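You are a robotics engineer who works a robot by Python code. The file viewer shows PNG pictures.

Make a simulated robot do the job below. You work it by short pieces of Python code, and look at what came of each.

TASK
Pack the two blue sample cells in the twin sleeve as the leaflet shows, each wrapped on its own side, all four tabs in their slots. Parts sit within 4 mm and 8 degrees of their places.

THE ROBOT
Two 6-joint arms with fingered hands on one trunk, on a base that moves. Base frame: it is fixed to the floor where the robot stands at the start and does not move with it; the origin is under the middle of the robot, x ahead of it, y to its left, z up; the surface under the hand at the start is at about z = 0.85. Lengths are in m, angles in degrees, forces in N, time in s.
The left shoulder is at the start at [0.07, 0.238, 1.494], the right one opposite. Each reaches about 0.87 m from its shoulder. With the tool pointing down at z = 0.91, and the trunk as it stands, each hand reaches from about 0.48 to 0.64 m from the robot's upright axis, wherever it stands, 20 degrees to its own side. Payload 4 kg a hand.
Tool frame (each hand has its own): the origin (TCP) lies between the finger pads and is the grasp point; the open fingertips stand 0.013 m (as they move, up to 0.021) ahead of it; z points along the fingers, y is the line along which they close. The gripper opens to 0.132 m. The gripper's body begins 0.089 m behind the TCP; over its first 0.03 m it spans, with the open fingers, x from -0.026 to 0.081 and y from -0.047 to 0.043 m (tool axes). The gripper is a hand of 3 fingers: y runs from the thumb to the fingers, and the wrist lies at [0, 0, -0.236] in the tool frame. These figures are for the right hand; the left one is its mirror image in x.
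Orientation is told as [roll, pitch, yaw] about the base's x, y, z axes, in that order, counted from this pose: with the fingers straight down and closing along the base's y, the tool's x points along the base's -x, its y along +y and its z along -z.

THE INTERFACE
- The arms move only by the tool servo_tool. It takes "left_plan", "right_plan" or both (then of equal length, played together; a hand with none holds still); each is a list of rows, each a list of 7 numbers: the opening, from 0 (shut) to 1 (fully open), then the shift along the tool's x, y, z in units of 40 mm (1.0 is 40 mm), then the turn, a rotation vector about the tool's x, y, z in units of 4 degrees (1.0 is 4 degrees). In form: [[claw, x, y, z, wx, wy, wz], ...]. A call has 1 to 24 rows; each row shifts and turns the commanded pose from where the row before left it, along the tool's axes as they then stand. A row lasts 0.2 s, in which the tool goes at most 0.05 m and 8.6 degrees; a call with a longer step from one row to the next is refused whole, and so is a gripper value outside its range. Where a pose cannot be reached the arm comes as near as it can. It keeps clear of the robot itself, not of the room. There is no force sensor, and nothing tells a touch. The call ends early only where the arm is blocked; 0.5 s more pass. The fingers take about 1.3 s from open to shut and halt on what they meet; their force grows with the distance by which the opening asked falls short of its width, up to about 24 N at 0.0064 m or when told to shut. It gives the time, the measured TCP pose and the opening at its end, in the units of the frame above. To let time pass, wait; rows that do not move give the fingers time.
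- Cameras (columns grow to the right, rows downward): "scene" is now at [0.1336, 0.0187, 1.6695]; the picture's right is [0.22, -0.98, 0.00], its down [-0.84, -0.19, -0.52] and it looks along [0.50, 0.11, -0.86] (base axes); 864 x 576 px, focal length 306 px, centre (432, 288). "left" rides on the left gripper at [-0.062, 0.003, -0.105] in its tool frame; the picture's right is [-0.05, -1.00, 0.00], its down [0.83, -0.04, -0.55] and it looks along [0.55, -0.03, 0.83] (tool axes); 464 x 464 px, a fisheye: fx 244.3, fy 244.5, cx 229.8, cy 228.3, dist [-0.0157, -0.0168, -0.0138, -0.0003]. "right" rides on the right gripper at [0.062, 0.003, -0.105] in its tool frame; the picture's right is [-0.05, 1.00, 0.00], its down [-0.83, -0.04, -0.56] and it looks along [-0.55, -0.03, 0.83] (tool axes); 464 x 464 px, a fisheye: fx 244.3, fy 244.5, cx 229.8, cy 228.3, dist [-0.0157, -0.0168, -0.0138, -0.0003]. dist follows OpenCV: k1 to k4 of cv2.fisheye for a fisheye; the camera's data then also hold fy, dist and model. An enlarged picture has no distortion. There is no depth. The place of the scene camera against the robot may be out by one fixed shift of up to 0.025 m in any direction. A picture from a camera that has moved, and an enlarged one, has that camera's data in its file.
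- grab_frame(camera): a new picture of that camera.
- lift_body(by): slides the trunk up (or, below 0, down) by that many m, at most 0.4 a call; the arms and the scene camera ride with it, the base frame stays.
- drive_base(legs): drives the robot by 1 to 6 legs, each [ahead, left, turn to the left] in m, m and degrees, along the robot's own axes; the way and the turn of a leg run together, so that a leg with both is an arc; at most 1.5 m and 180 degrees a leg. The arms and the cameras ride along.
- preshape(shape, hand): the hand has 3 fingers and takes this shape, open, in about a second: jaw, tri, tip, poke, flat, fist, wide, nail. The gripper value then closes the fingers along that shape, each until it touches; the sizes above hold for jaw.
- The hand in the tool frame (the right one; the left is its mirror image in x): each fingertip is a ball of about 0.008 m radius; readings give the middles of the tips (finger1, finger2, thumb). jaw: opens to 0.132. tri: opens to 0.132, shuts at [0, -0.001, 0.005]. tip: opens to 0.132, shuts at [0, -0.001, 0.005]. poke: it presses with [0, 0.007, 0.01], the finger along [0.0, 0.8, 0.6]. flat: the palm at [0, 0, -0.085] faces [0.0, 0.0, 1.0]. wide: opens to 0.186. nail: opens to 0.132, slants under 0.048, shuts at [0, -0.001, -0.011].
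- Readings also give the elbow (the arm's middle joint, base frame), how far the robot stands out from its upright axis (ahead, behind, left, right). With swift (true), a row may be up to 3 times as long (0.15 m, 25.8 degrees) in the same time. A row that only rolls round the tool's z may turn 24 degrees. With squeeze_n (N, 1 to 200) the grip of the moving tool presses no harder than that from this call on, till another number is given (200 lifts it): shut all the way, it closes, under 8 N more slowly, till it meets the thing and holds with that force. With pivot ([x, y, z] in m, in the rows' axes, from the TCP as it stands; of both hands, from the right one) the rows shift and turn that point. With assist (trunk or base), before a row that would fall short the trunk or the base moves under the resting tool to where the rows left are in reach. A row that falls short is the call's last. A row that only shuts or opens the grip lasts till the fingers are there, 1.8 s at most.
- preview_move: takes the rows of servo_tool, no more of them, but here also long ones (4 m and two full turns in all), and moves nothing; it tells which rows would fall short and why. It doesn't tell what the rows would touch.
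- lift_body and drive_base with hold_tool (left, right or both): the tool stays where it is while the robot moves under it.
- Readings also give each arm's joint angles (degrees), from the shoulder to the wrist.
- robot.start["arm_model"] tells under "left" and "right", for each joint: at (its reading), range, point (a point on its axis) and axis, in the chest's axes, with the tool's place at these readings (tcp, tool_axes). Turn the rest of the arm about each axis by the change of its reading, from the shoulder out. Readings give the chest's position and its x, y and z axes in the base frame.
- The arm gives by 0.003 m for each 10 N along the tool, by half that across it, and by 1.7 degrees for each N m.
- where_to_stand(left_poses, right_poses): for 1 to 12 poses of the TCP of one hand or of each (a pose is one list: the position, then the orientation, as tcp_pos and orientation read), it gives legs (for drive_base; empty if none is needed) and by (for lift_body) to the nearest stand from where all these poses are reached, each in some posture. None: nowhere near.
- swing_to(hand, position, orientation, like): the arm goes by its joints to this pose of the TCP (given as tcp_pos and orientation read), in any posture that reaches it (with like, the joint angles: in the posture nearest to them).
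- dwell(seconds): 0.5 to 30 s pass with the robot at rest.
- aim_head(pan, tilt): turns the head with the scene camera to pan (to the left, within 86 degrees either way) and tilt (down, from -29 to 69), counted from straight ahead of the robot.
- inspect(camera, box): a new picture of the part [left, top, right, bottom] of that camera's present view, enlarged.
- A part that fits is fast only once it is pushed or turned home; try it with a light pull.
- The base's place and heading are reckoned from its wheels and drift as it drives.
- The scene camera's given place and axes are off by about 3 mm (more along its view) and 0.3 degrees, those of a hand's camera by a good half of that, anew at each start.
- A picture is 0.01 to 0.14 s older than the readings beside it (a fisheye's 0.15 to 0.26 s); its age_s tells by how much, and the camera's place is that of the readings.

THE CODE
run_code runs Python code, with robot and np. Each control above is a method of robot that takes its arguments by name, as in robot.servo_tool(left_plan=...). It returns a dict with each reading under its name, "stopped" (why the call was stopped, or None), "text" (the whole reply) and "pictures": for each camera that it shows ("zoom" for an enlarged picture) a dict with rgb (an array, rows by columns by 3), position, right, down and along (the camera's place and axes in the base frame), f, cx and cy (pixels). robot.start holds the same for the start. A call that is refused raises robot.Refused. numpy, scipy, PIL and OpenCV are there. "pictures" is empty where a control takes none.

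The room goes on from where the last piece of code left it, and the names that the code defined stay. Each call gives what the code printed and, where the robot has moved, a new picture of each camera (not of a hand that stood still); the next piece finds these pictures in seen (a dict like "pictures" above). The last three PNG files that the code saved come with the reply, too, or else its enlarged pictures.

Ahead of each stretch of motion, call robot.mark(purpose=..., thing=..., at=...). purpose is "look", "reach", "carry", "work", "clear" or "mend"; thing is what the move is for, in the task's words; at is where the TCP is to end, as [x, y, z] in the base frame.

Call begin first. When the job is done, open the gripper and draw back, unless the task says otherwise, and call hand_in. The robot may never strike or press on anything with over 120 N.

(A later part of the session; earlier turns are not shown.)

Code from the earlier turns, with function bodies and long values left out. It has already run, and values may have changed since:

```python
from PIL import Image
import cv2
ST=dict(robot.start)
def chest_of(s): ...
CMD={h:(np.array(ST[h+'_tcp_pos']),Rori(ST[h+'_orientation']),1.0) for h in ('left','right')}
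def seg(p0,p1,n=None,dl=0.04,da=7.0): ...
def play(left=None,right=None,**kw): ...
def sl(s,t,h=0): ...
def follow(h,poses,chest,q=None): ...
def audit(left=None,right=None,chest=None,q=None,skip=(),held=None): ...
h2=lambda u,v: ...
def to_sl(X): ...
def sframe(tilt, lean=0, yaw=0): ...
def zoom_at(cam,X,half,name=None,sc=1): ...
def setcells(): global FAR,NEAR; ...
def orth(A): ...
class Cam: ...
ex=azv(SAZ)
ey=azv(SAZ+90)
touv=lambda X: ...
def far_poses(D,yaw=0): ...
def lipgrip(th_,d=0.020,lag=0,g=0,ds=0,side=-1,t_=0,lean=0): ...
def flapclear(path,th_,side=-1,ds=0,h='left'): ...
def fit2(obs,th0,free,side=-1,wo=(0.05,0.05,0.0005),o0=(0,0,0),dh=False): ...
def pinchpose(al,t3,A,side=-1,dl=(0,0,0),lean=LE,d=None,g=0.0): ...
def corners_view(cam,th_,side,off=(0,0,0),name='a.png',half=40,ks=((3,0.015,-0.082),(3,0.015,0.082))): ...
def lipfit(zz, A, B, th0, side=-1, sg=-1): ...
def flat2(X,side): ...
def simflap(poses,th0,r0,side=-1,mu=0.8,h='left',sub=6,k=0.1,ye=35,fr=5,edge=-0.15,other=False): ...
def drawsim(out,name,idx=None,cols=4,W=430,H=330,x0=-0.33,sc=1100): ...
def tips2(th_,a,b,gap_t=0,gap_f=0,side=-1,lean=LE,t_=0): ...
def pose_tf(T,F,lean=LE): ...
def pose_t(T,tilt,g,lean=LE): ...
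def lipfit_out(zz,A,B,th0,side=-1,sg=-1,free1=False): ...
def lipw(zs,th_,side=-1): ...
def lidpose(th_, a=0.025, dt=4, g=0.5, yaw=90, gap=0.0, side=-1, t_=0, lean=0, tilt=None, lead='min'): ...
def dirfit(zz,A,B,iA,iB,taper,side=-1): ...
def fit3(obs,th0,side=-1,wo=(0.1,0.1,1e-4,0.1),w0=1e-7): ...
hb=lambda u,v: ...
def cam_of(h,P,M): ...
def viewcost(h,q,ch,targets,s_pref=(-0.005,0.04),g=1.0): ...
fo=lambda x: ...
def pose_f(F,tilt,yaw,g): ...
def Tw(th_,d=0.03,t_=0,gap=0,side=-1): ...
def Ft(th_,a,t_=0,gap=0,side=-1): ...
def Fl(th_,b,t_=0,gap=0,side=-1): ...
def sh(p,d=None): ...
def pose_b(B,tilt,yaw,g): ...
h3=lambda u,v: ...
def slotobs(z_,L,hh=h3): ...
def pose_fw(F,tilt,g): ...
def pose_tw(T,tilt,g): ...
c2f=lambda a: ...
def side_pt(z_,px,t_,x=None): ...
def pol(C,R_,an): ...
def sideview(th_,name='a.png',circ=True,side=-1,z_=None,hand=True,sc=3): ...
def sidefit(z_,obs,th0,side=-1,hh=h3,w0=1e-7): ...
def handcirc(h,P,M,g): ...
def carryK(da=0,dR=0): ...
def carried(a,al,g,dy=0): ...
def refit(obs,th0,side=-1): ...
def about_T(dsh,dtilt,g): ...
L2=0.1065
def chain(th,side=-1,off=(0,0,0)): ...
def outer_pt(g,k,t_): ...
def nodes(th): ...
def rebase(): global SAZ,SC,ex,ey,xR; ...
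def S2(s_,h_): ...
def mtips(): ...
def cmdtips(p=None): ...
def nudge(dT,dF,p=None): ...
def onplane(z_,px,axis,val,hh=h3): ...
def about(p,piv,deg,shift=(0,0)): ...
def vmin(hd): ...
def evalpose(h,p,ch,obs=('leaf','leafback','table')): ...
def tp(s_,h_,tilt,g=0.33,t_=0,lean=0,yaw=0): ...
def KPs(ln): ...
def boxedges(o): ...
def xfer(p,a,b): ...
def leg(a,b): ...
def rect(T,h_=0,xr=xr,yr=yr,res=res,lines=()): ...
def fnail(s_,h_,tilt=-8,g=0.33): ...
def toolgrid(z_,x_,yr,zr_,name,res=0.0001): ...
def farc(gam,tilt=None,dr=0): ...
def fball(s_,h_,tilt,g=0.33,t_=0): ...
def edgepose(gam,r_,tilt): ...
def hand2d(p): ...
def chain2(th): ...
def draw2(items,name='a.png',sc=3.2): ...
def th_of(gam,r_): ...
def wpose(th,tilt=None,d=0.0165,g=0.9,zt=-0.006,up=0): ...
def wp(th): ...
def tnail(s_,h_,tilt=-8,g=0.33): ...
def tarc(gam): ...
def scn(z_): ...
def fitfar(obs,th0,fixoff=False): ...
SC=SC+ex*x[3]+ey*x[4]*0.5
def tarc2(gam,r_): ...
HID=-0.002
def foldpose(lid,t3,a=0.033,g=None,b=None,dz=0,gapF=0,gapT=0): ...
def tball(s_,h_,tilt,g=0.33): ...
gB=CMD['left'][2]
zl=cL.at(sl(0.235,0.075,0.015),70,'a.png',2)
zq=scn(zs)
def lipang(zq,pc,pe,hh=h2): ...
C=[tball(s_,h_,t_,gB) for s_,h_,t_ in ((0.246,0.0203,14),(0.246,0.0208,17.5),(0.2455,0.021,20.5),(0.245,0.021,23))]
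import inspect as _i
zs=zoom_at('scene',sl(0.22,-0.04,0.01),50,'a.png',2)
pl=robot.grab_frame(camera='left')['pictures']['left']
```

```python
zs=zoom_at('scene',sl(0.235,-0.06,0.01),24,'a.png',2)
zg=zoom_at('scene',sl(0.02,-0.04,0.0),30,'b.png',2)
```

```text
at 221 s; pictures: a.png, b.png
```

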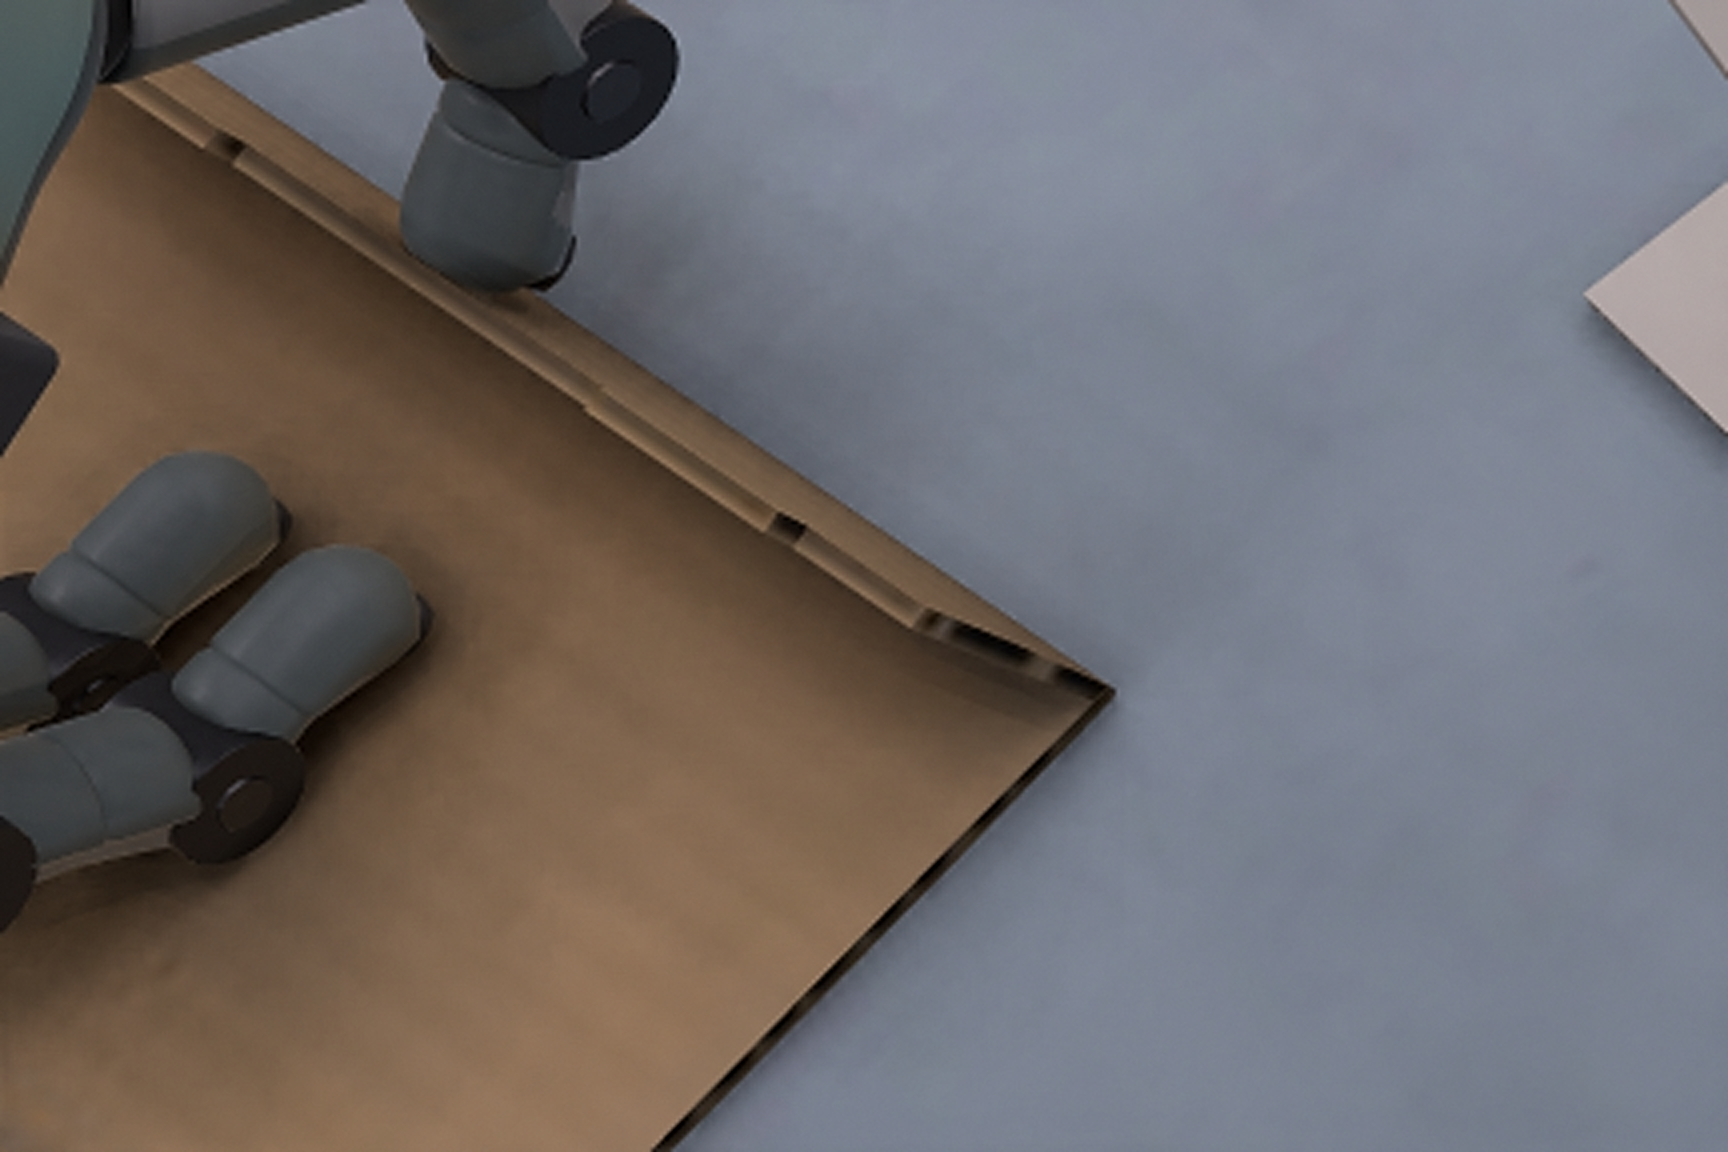

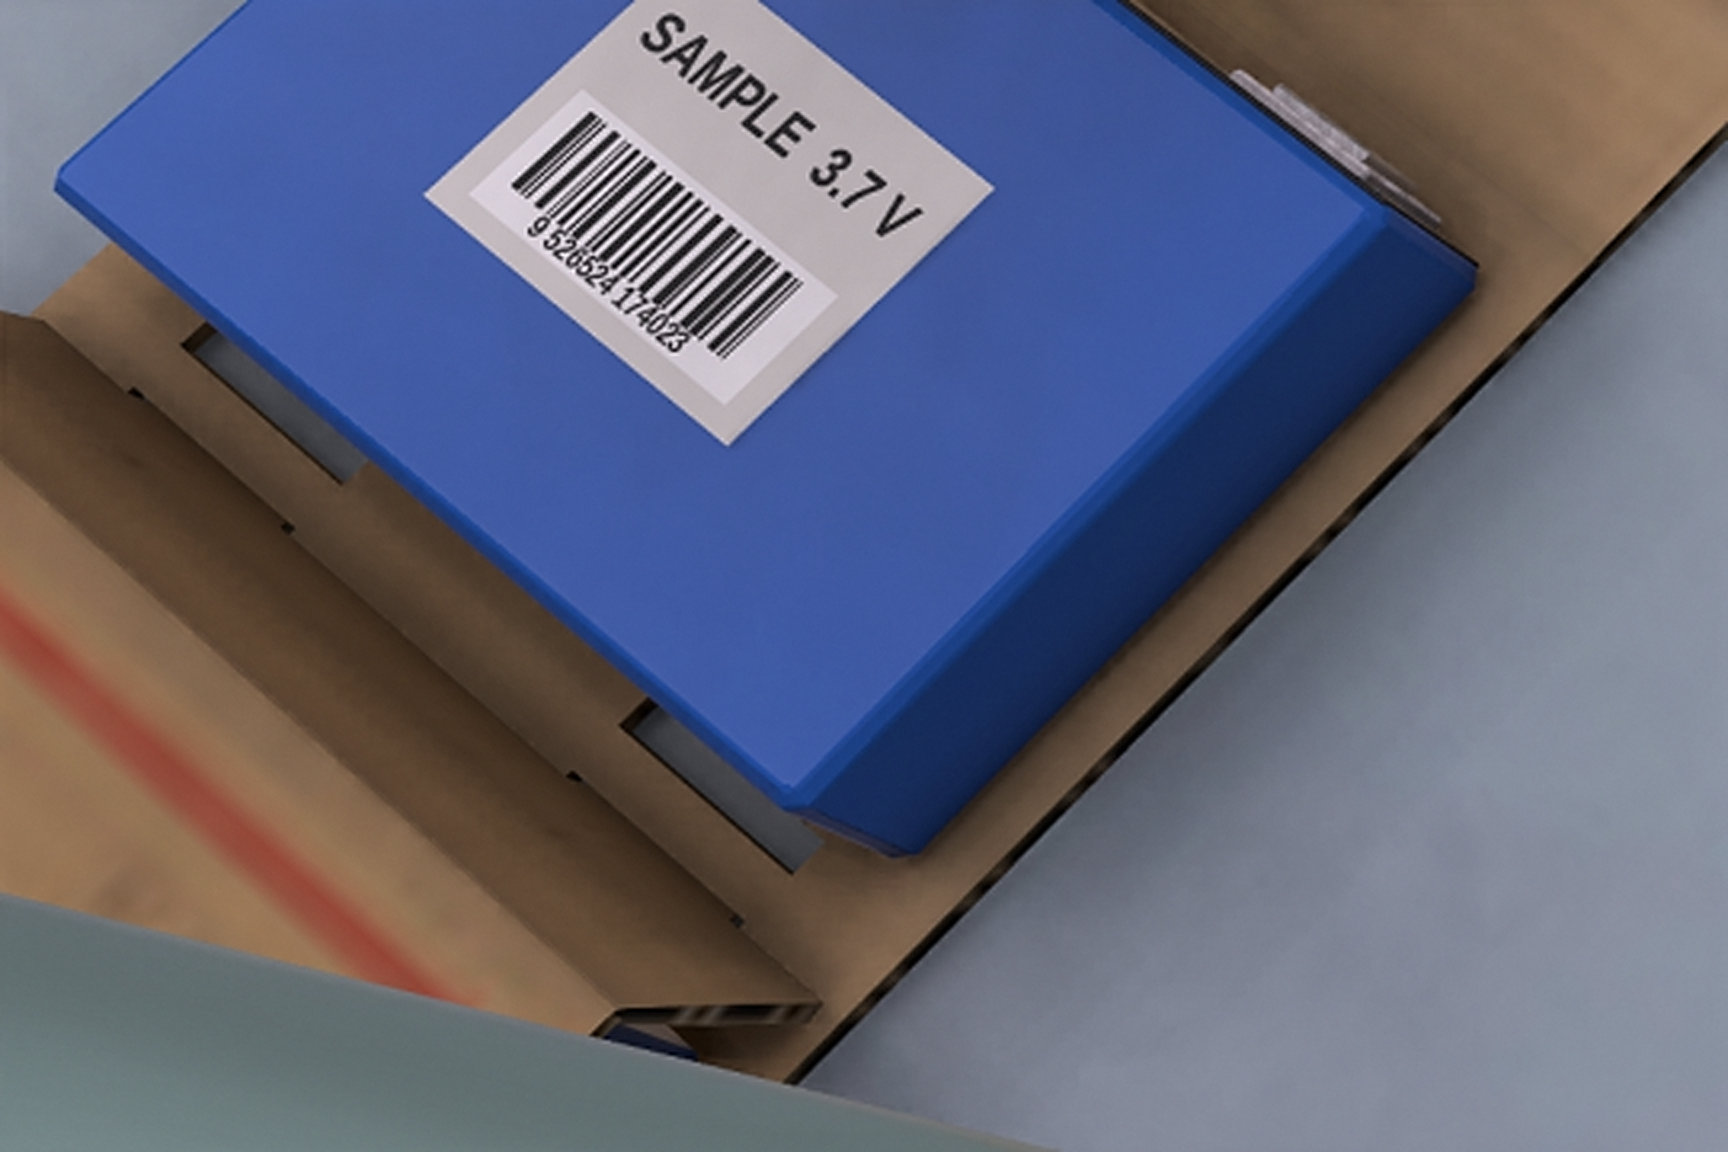

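```python
lipang(scn(zs),(1108,692),(926,619))
for px in [(618,727),(793,873),(181,346),(344,485)]:
    print(onplane(scn(zg),px,'h',0,h2))
for px in [(800,1083),(1727,130)]:
    print('edge',onplane(scn(zg),px,'h',-0.003,h2))
for px in [(665,1151),(1114,693)]:
    print('edge',onplane(scn(zs),px,'h',-0.003,h2))
```

```text
crease [247.  -82.   -5.6] edge [237.1 -79.5  24.9] len 32.1 abs angle 108.0
[ -5.  -29.2   0. ]
[ -4.8 -63.2   0. ]
[-4.1 61.6  0. ]
[-4.2 27.4  0. ]
edge [-21.3 -83.3  -3. ]
edge [125.8 -83.3  -3. ]
edge [178.9 -84.1  -3. ]
edge [246.8 -84.5  -3. ]
at 221 s; pictures: none, as the robot has not moved
```

```python
SC=SC-ex*0.0079-ey*0.0009; setcells()
P0,M0,g0=CMD['left']
anv=P0+M0@np.array([0,g0*0.066+0.008,-0.011])
def anvpose(g): return (anv-M0@np.array([0,g*0.066+0.008,-0.011]),M0,g)
robot.mark(purpose='work',thing='far flap lip',at=anvpose(0.147)[0].tolist())
play(left=[anvpose(g) for g in (0.201,0.174,0.147,0.147)])
mtips()
zs=zoom_at('scene',sl(0.243,-0.06,0.01),24,'a.png',2)
```

```text
left at [0.6323 0.2111 0.8573] err mm [4.6 4.  6.4] deg [ 0.   0.1 -0.2] grip 0.0117 t 222.7
tips [[222.6, 13.4, 14.1], [221.6, -11.0, 13.7], [244.6, 1.1, 22.8]] cmd-meas [-6.1 -0.4 -6.4]
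at 223 s; pictures: scene, left, a.png
```

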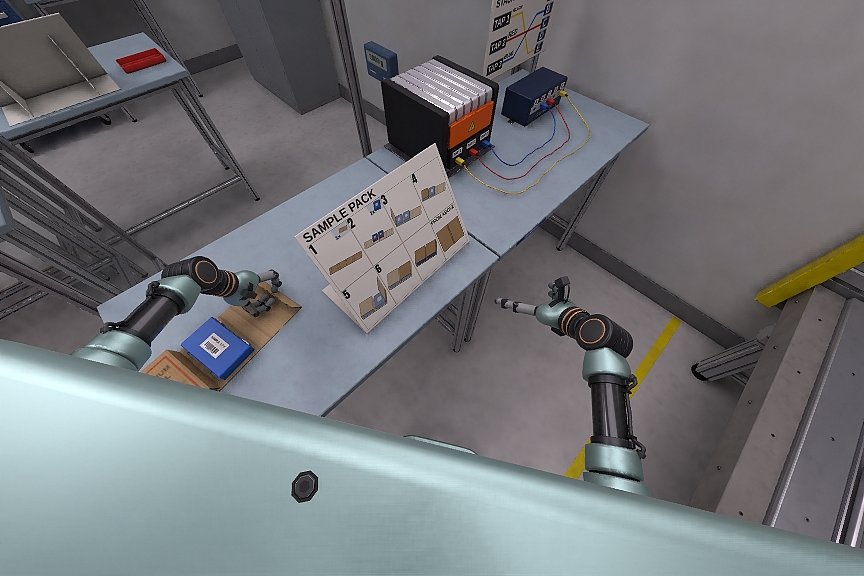

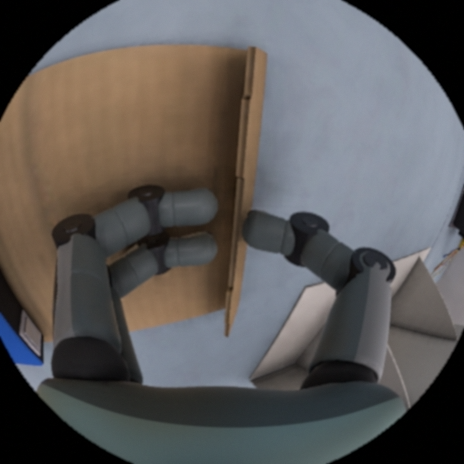

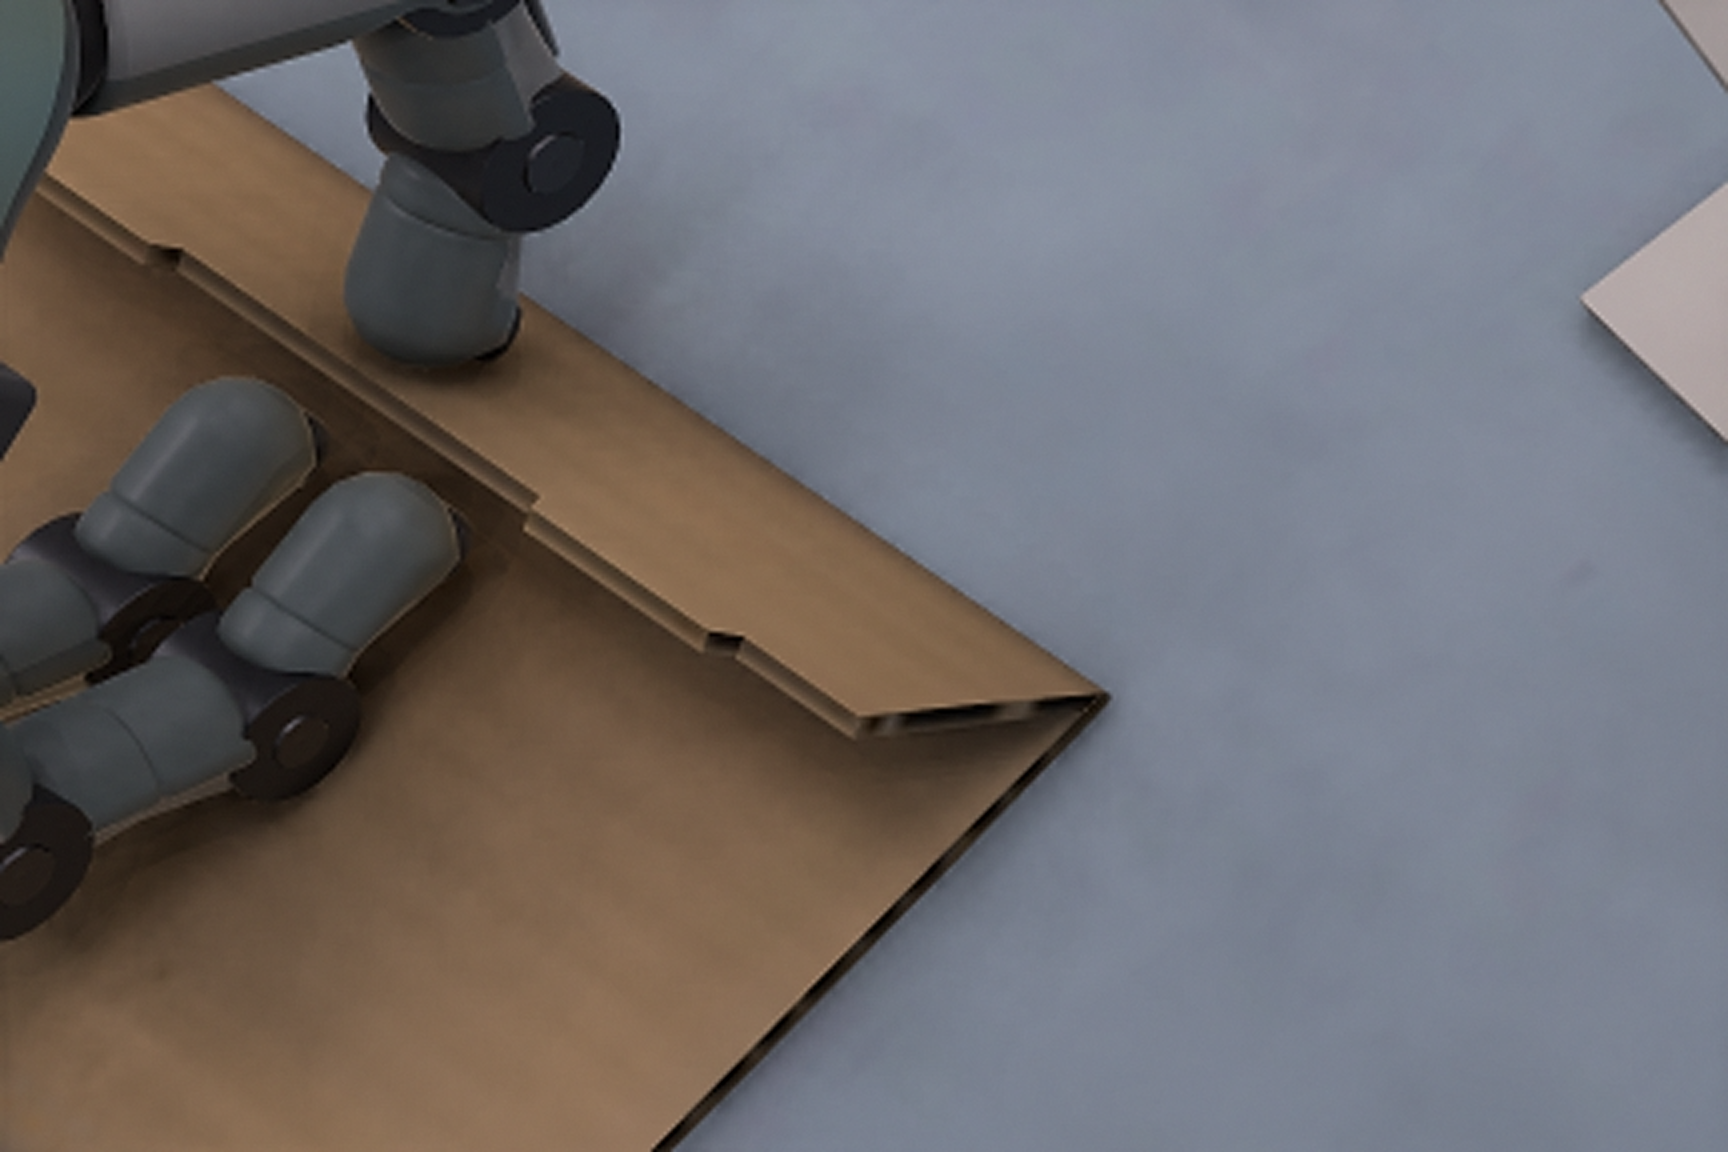

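```python
lipang(scn(zs),(1104,697),(859,728))
# plane-based check from tab corners
for px in [(859,728),(741,643),(707,643),(526,520)]:
    print(px,[onplane(scn(zs),px,'t',tt,h2) for tt in ([-0.0795] if px[0]==859 else [-0.062] if px[0]==741 else [-0.059] if px[0]==707 else [-0.031])])
print(ST['left_fingertips'], ST['left_grip_width'])
```

```text
crease [254.6 -82.   -4.4] edge [232.6 -79.5  21. ] len 33.6 abs angle 130.9
(859, 728) [array([232.6, -79.5,  21. ])]
(741, 643) [array([232.8, -62. ,  22.8])]
(707, 643) [array([230.7, -59. ,  23.1])]
(526, 520) [array([230.7, -31. ,  23.9])]
[[-0.0121, 0.0094, -0.0139], [0.0123, 0.0104, -0.0139], [0.0002, -0.0143, -0.0134]] 0.0117
at 223 s; pictures: none, as the robot has not moved
```

```python
robot.mark(purpose='work',thing='far flap lip',at=anvpose(0.42)[0].tolist())
play(left=[anvpose(g) for g in (0.21,0.28,0.35,0.42)])
mtips()
zs=zoom_at('scene',sl(0.243,-0.06,0.01),24,'a.png',2)
```

```text
left at [0.6449 0.2219 0.8666] err mm [3.9 4.8 8.7] deg [ 0.2  0.4 -0.2] grip 0.0517 t 224.7
tips [[218.4, 14.0, 7.3], [218.0, -9.3, 6.9], [283.9, 2.3, 35.1]] cmd-meas [-6.  -1.5 -8.7]
at 225 s; pictures: scene, left, a.png
```

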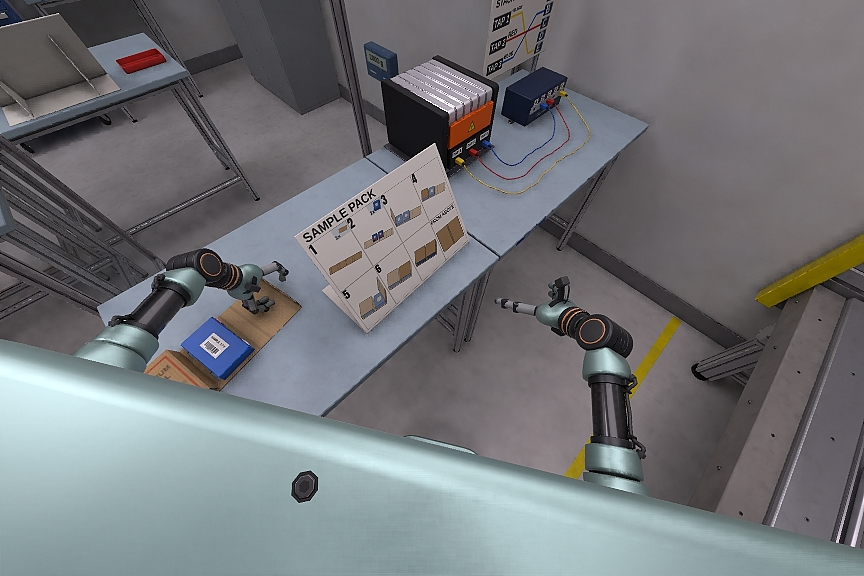

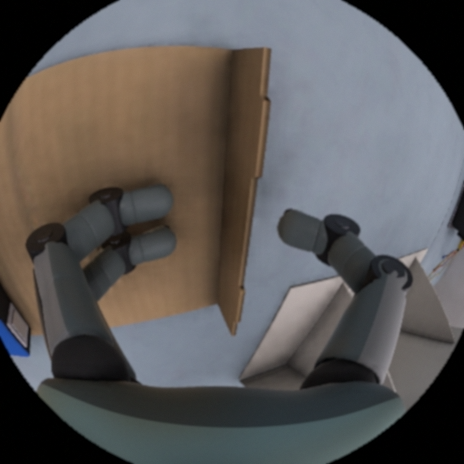

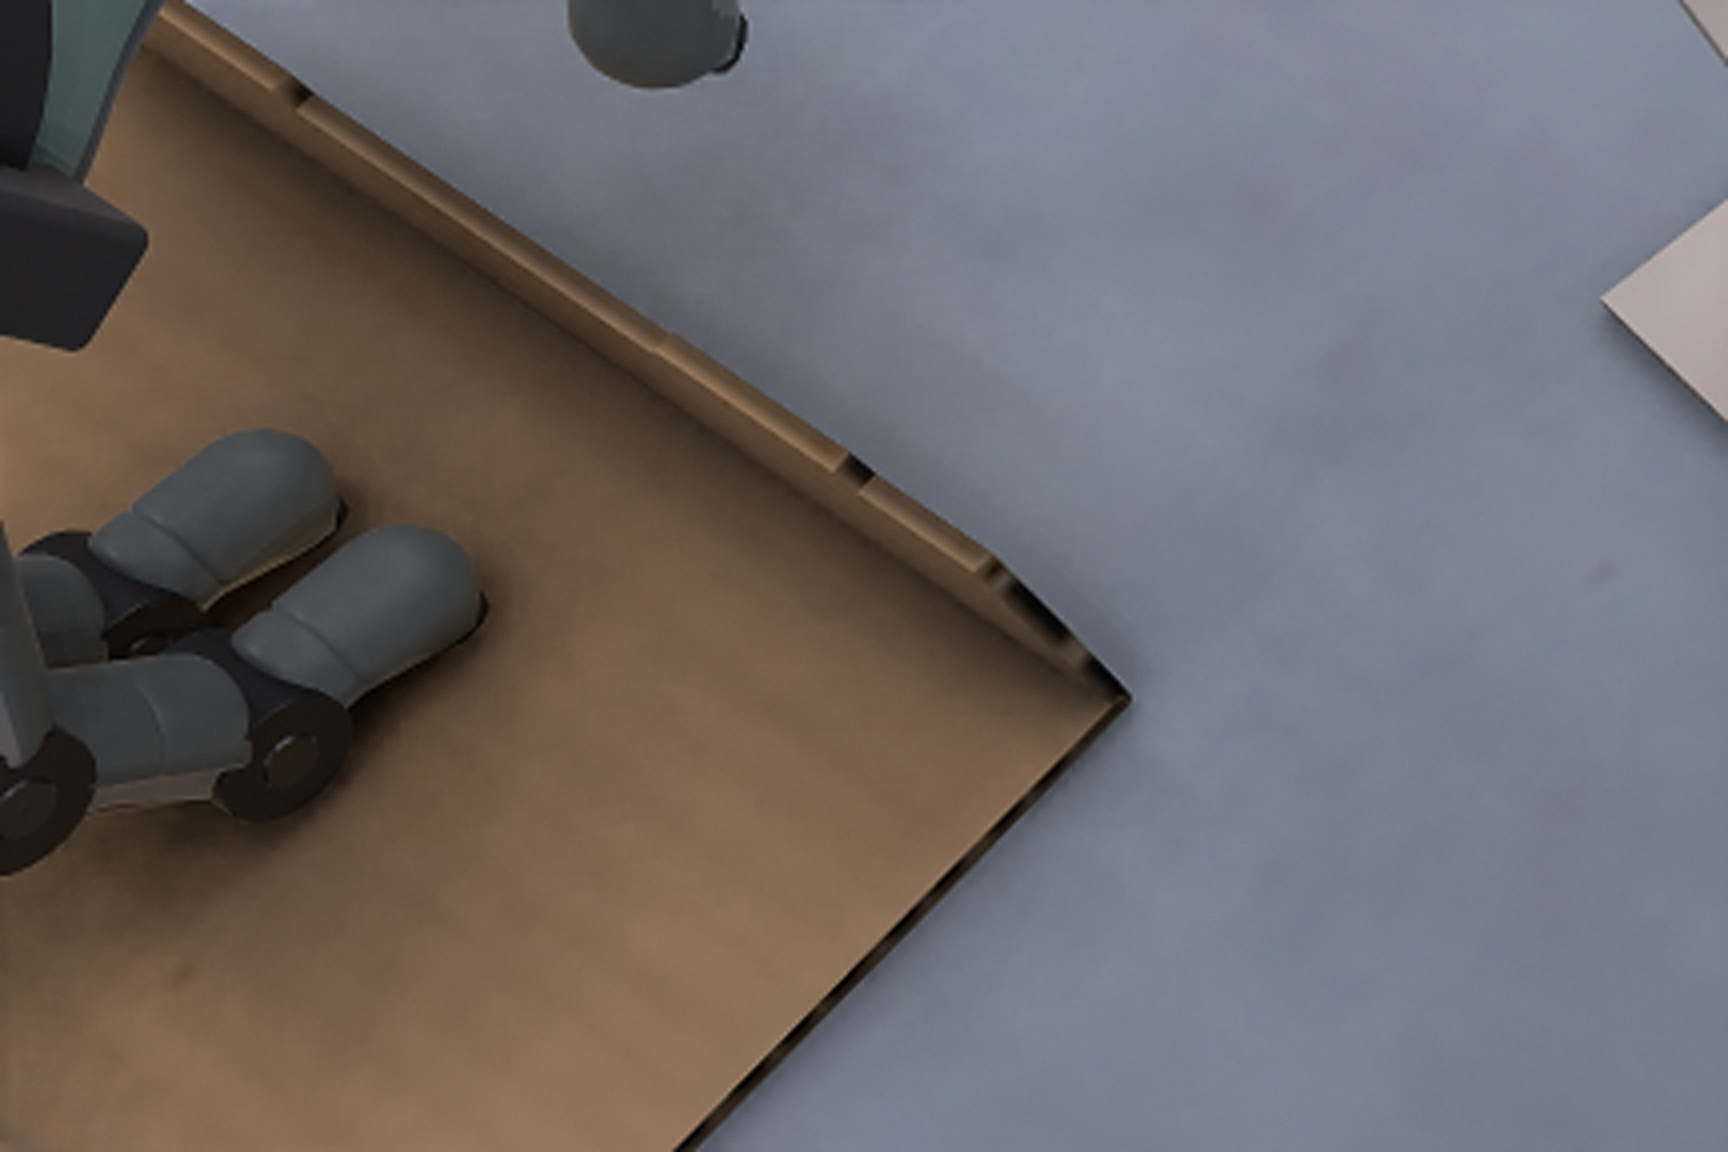

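```python
lipang(scn(zs),(1125,699),(984,563))
zl=Cam('left').at(sl(0.255,0.07,0.015),45,'b.png',2)
zl2=Cam('left').at(sl(0.255,-0.07,0.015),45,'c.png',2)
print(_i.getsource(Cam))
```

```text
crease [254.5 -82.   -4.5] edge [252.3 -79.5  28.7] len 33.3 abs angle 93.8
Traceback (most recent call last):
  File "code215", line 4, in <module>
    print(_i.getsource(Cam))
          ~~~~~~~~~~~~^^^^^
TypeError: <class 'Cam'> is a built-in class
at 225 s; pictures: b.png, c.png
```

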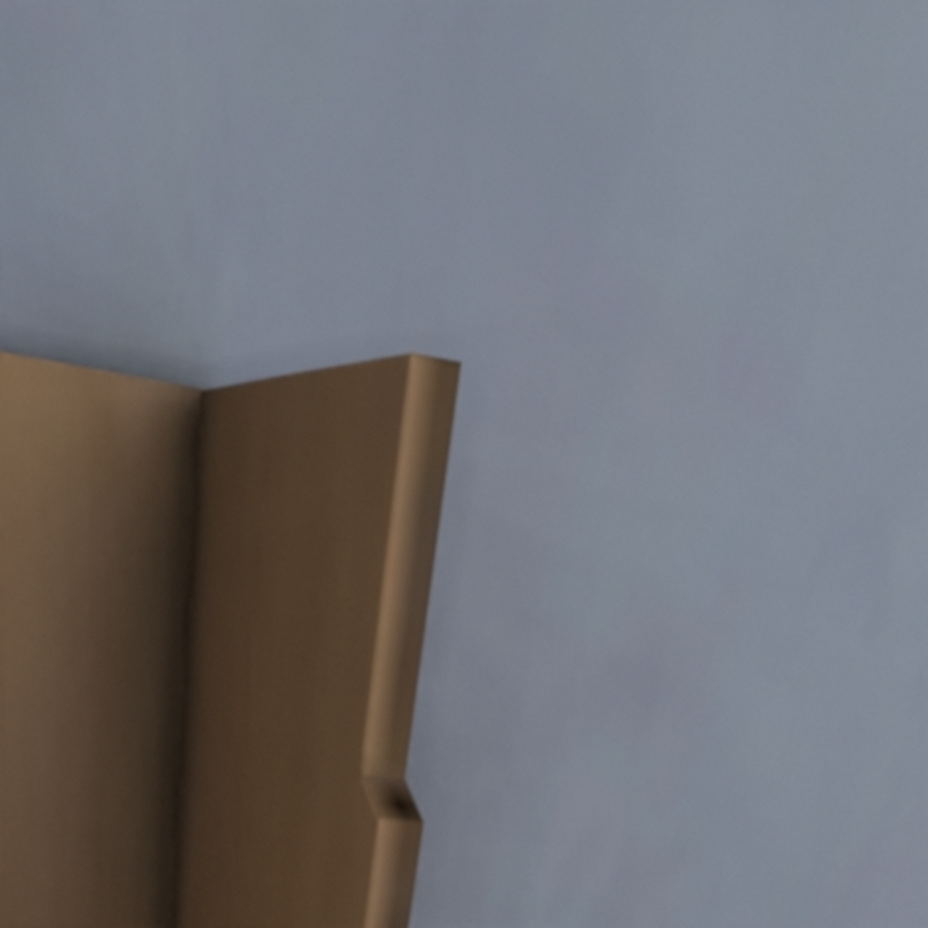

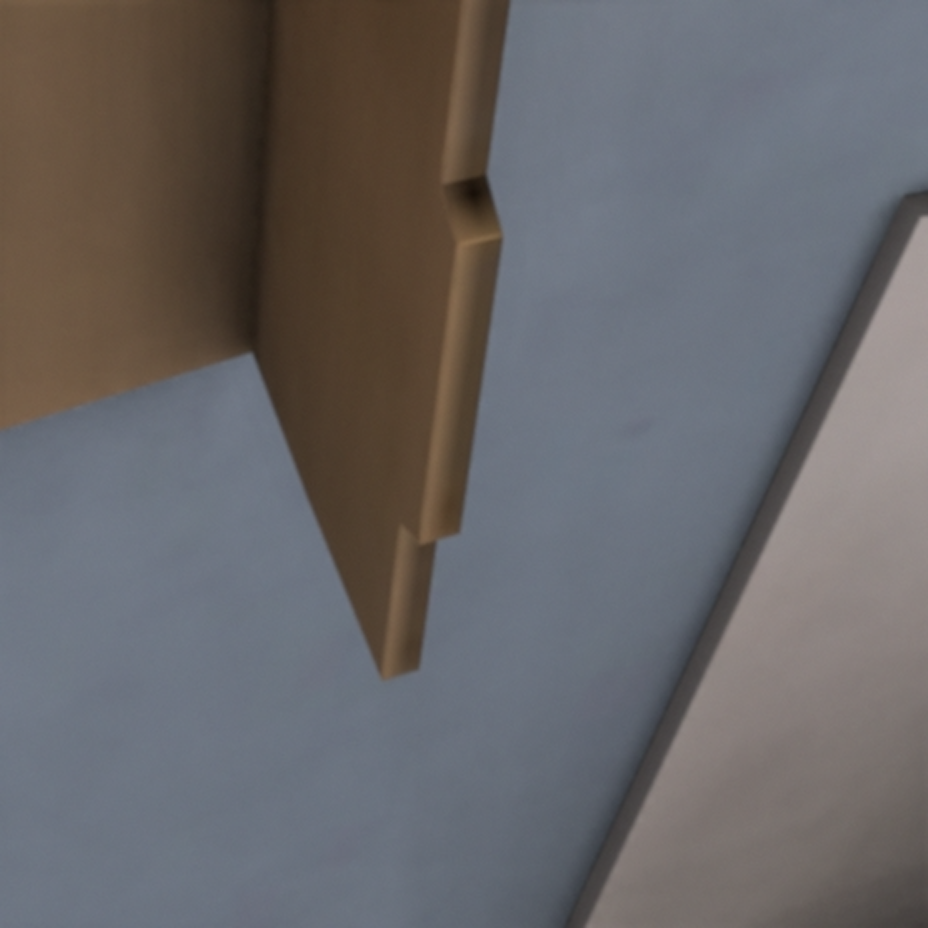

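```python
a=onplane(zl,(203,390),'h',0,h2); b=onplane(zl,(412,353),'h',0.0315,h2); print(a,b,np.degrees(np.arctan2(31.5,b[0]-a[0])))
a=onplane(zl2,(252,351),'h',0,h2); b=onplane(zl2,(384,679),'h',0.0315,h2); print(a,b,np.degrees(np.arctan2(31.5,b[0]-a[0])))
print(onplane(zl,(461,362),'h',0.0315,h2),onplane(zl2,(419,668),'h',0.0315,h2))
print(ST['left_joint_angles'] if 'left_joint_angles' in ST else [k for k in ST.keys()])
```

```text
[246.8  80.    0. ] [243.6  77.   31.5] 95.800624143717
[244.4 -74.9   0. ] [241.7 -69.5  31.5] 94.8990924537878
[246.3  77.   31.5] [244.2 -69.8  31.5]
['stopped', 'text', 'clock', 'left_tcp_pos', 'left_orientation', 'left_grip_width', 'left_shape', 'left_fingertips', 'left_joint angles', 'left_elbow', 'right_tcp_pos', 'right_orientation', 'right_grip_width', 'right_shape', 'right_fingertips', 'right_joint angles', 'right_elbow', 'trunk travel left (down, up)', 'robot x, y, heading', 'stands out', 'chest position', 'chest axes', 'head pan, tilt', 'pictures', 'arm_model', "right joints allow a turn about the tool's z of", "left joints allow a turn about the tool's z of"]
at 225 s; pictures: none, as the robot has not moved
```

```python
print(ST['left_fingertips'],ST['left_grip_width'],ST['left_joint angles'])
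def tb2(s_,h_,tilt,g=0.55):
    M=sframe(tilt,0,180); zt=np.interp(g,[0.15,0.42,0.55,1],[-0.0134,-0.0074,-0.0035,0.004])
    return (sl(s_/1000+HID,0,h_/1000)-M@np.array([0,-(g*0.066+0.008),zt]),M,g)
def tlid(th1,lid,a=14,gap=0):
    X=to_sl(chain([th1,lid-th1,94],1)(2,L2-a/1000,0,-0.012-gap/1000)); return X[0],X[2]
A1=[tb2(286,40,10,0.5),tb2(282,24,-5),tb2(274,12,-20)]
rowsA=[]; p=CMD['left']
for q in A1: rowsA+=seg(p,q,da=6.0); p=q
audit(left=rowsA)
arc=[(0,16),(5,30),(12,45),(20,60),(26,80),(30,100),(33,120),(35,132)]
print([np.round(tlid(*x),1).tolist() for x in arc])
rowsB=[tb2(238,9,-20)]+[tb2(*tlid(*x),-20) for x in arc]
audit(left=rowsA+rowsB)
print([q.round().tolist() for q in follow('left',rowsA+rowsB,chest_of(ST))])
```

```text
[[-0.0114, 0.0348, -0.007], [0.0119, 0.0352, -0.0069], [-0.0001, -0.0364, -0.0073]] 0.0517 [-4.3, 44.2, 0.0, 71.5, 61.8, -54.1, 139.5]
left 9 rows; unreachable 0 margin 17.5 maxstep 7.0 end q [ 28.  28.   0.  45.  12. -93. 141.]
  clear {'table': -0.008, 'glass': 0.235, 'leaf': 0.045, 'leafback': 0.079, 'leafbase': 0.095, 'cellN': 0.181, 'cellF': 0.062}
  arm-arm 0.345 at row 0
[[240.3, 13.9], [233.7, 38.8], [220.5, 64.0], [201.7, 85.7], [171.3, 103.6], [138.0, 109.4], [105.5, 103.5], [87.9, 94.9]]
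left 18 rows; unreachable 0 margin 9.5 maxstep 11.0 end q [-26.  71.   0.  91.  64. -84. 162.]
  clear {'table': -0.008, 'glass': 0.235, 'leaf': 0.045, 'leafback': 0.079, 'leafbase': 0.095, 'cellN': 0.084, 'cellF': 0.037}
  arm-arm 0.345 at row 0
[[-1.0, 43.0, 0.0, 70.0, 57.0, -59.0, 141.0], [1.0, 42.0, 0.0, 71.0, 53.0, -65.0, 144.0], [3.0, 41.0, 0.0, 71.0, 48.0, -71.0, 146.0], [7.0, 39.0, 0.0, 68.0, 43.0, -76.0, 146.0], [11.0, 37.0, 0.0, 66.0, 37.0, -81.0, 145.0], [15.0, 35.0, 0.0, 62.0, 31.0, -85.0, 145.0], [19.0, 32.0, 0.0, 57.0, 25.0, -89.0, 144.0], [23.0, 30.0, 0.0, 52.0, 19.0, -91.0, 142.0], [28.0, 28.0, 0.0, 45.0, 12.0, -93.0, 141.0], [20.0, 31.0, 0.0, 54.0, 18.0, -94.0, 143.0], [20.0, 31.0, 0.0, 55.0, 18.0, -95.0, 143.0], [17.0, 34.0, 0.0, 62.0, 21.0, -100.0, 144.0], [13.0, 38.0, 0.0, 70.0, 26.0, -103.0, 147.0], [8.0, 43.0, 0.0, 77.0, 33.0, -106.0, 150.0], [0.0, 51.0, 0.0, 83.0, 42.0, -104.0, 154.0], [-9.0, 59.0, 0.0, 88.0, 52.0, -98.0, 158.0], [-20.0, 67.0, 0.0, 91.0, 61.0, -89.0, 162.0], [-26.0, 71.0, 0.0, 91.0, 64.0, -84.0, 162.0]]
at 225 s; pictures: none, as the robot has not moved
```

```python
A1=[tb2(286,41,11,0.5),tb2(281,26,-3),tb2(273,13,-17)]
rowsA=[]; p=CMD['left']
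for q in A1: rowsA+=seg(p,q,da=7.2); p=q
audit(left=rowsA)
robot.mark(purpose='reach',thing='far flap',at=rowsA[-1][0].tolist())
play(left=rowsA)
mtips(); print(ST['left_fingertips'])
zs=zoom_at('scene',sl(0.22,-0.04,0.02),45,'a.png',2)
```

```text
left 6 rows; unreachable 0 margin 20.8 maxstep 9.0 end q [ 24.  29.   0.  50.  17. -92. 142.]
  clear {'table': -0.004, 'glass': 0.236, 'leaf': 0.053, 'leafback': 0.086, 'leafbase': 0.096, 'cellN': 0.182, 'cellF': 0.063}
  arm-arm 0.345 at row 0
left at [0.6289 0.2053 0.8778] err mm [3.  0.6 2.8] deg [ 0.  -0.4  0. ] grip 0.0732 t 226.4
tips [[186.9, 10.9, 32.8], [185.9, -12.9, 32.5], [272.4, -1.3, 9.0]] cmd-meas [-2.8  1.3 -2.8]
[[-0.0122, 0.0438, 0.0054], [0.0116, 0.0447, 0.0061], [-0.0001, -0.0449, 0.0037]]
at 226 s; pictures: scene, left, a.png
```

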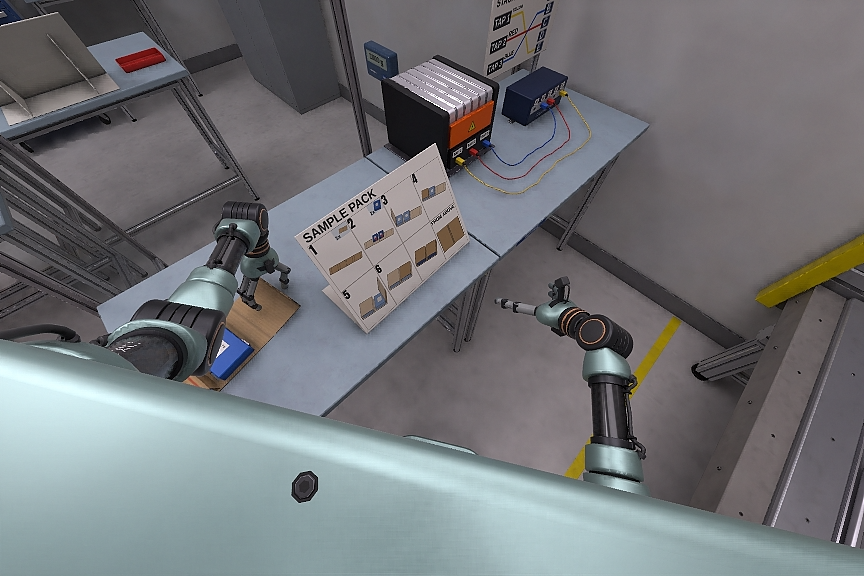

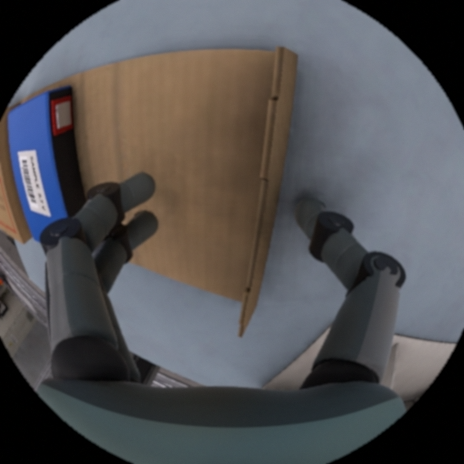

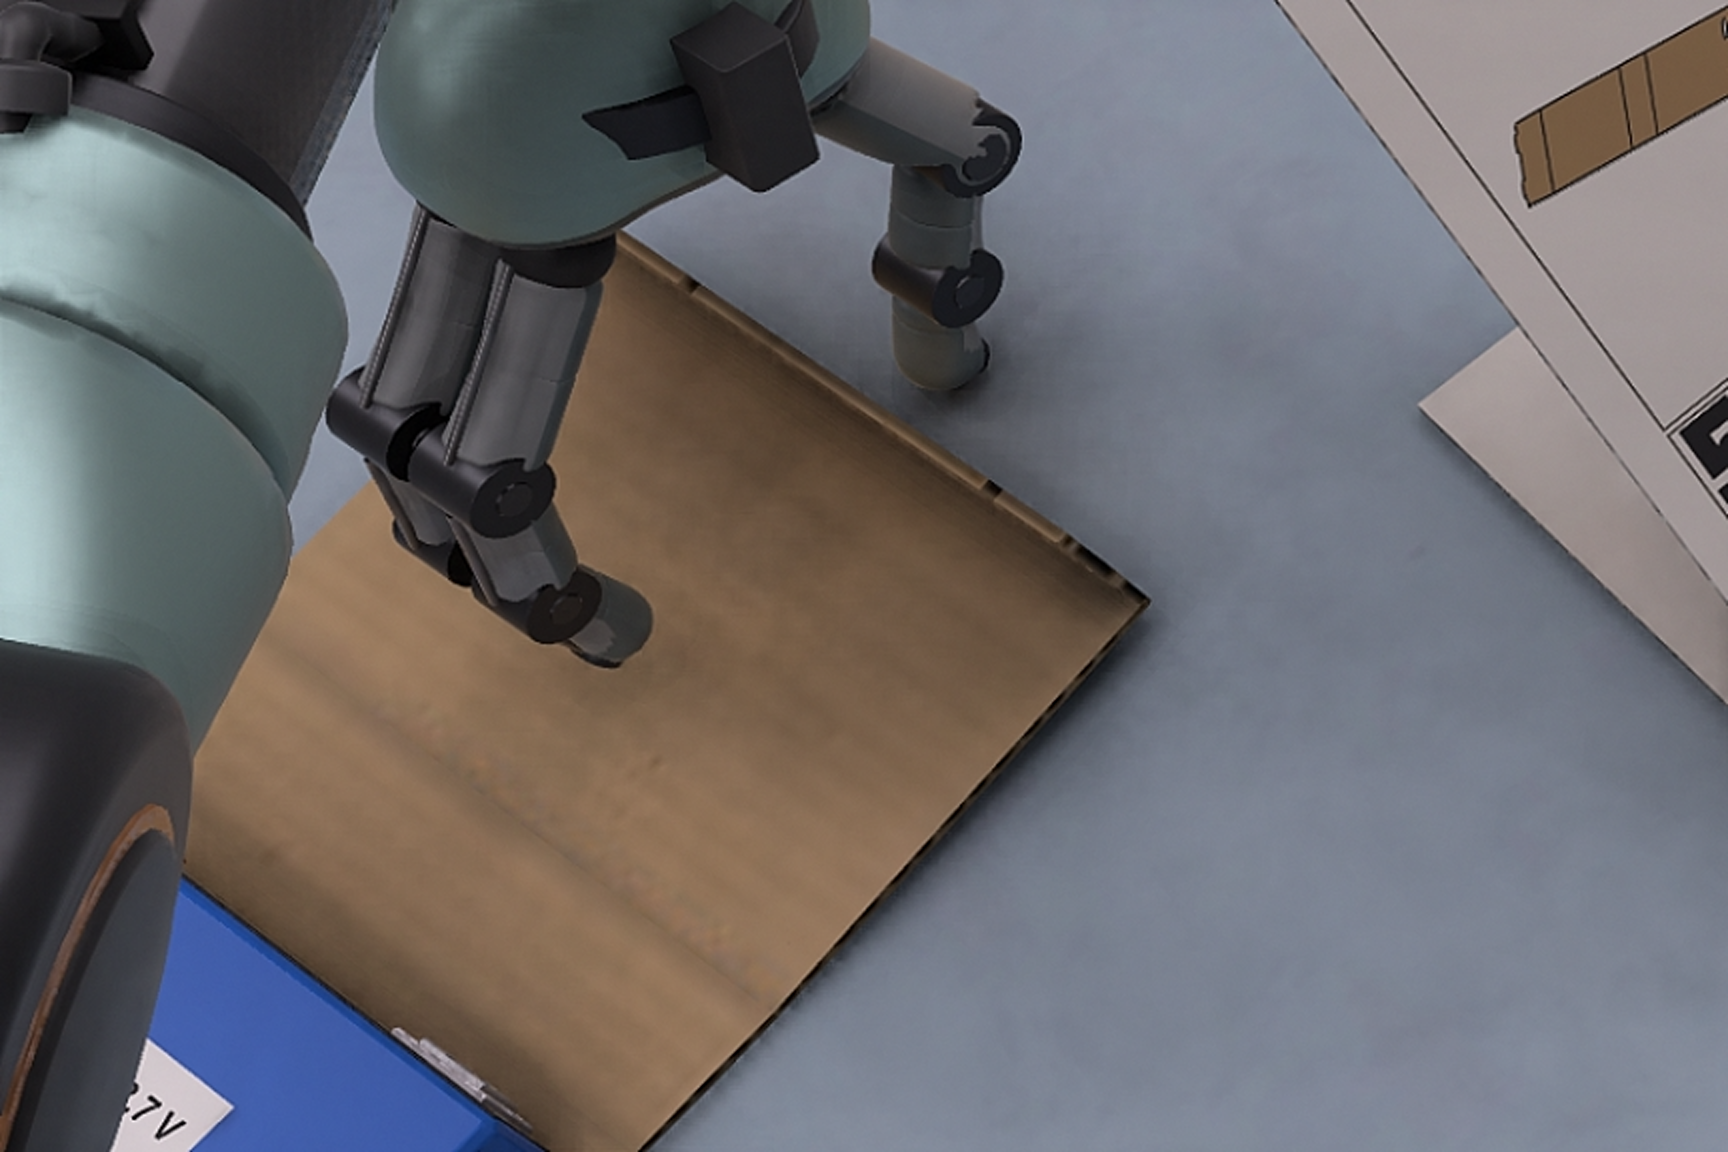

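```python
zs=zoom_at('scene',sl(0.245,-0.05,0.015),24,'a.png',2)
zl=Cam('left').at(sl(0.255,0.0,0.015),60,'b.png',2)
```

```text
at 226 s; pictures: a.png, b.png
```

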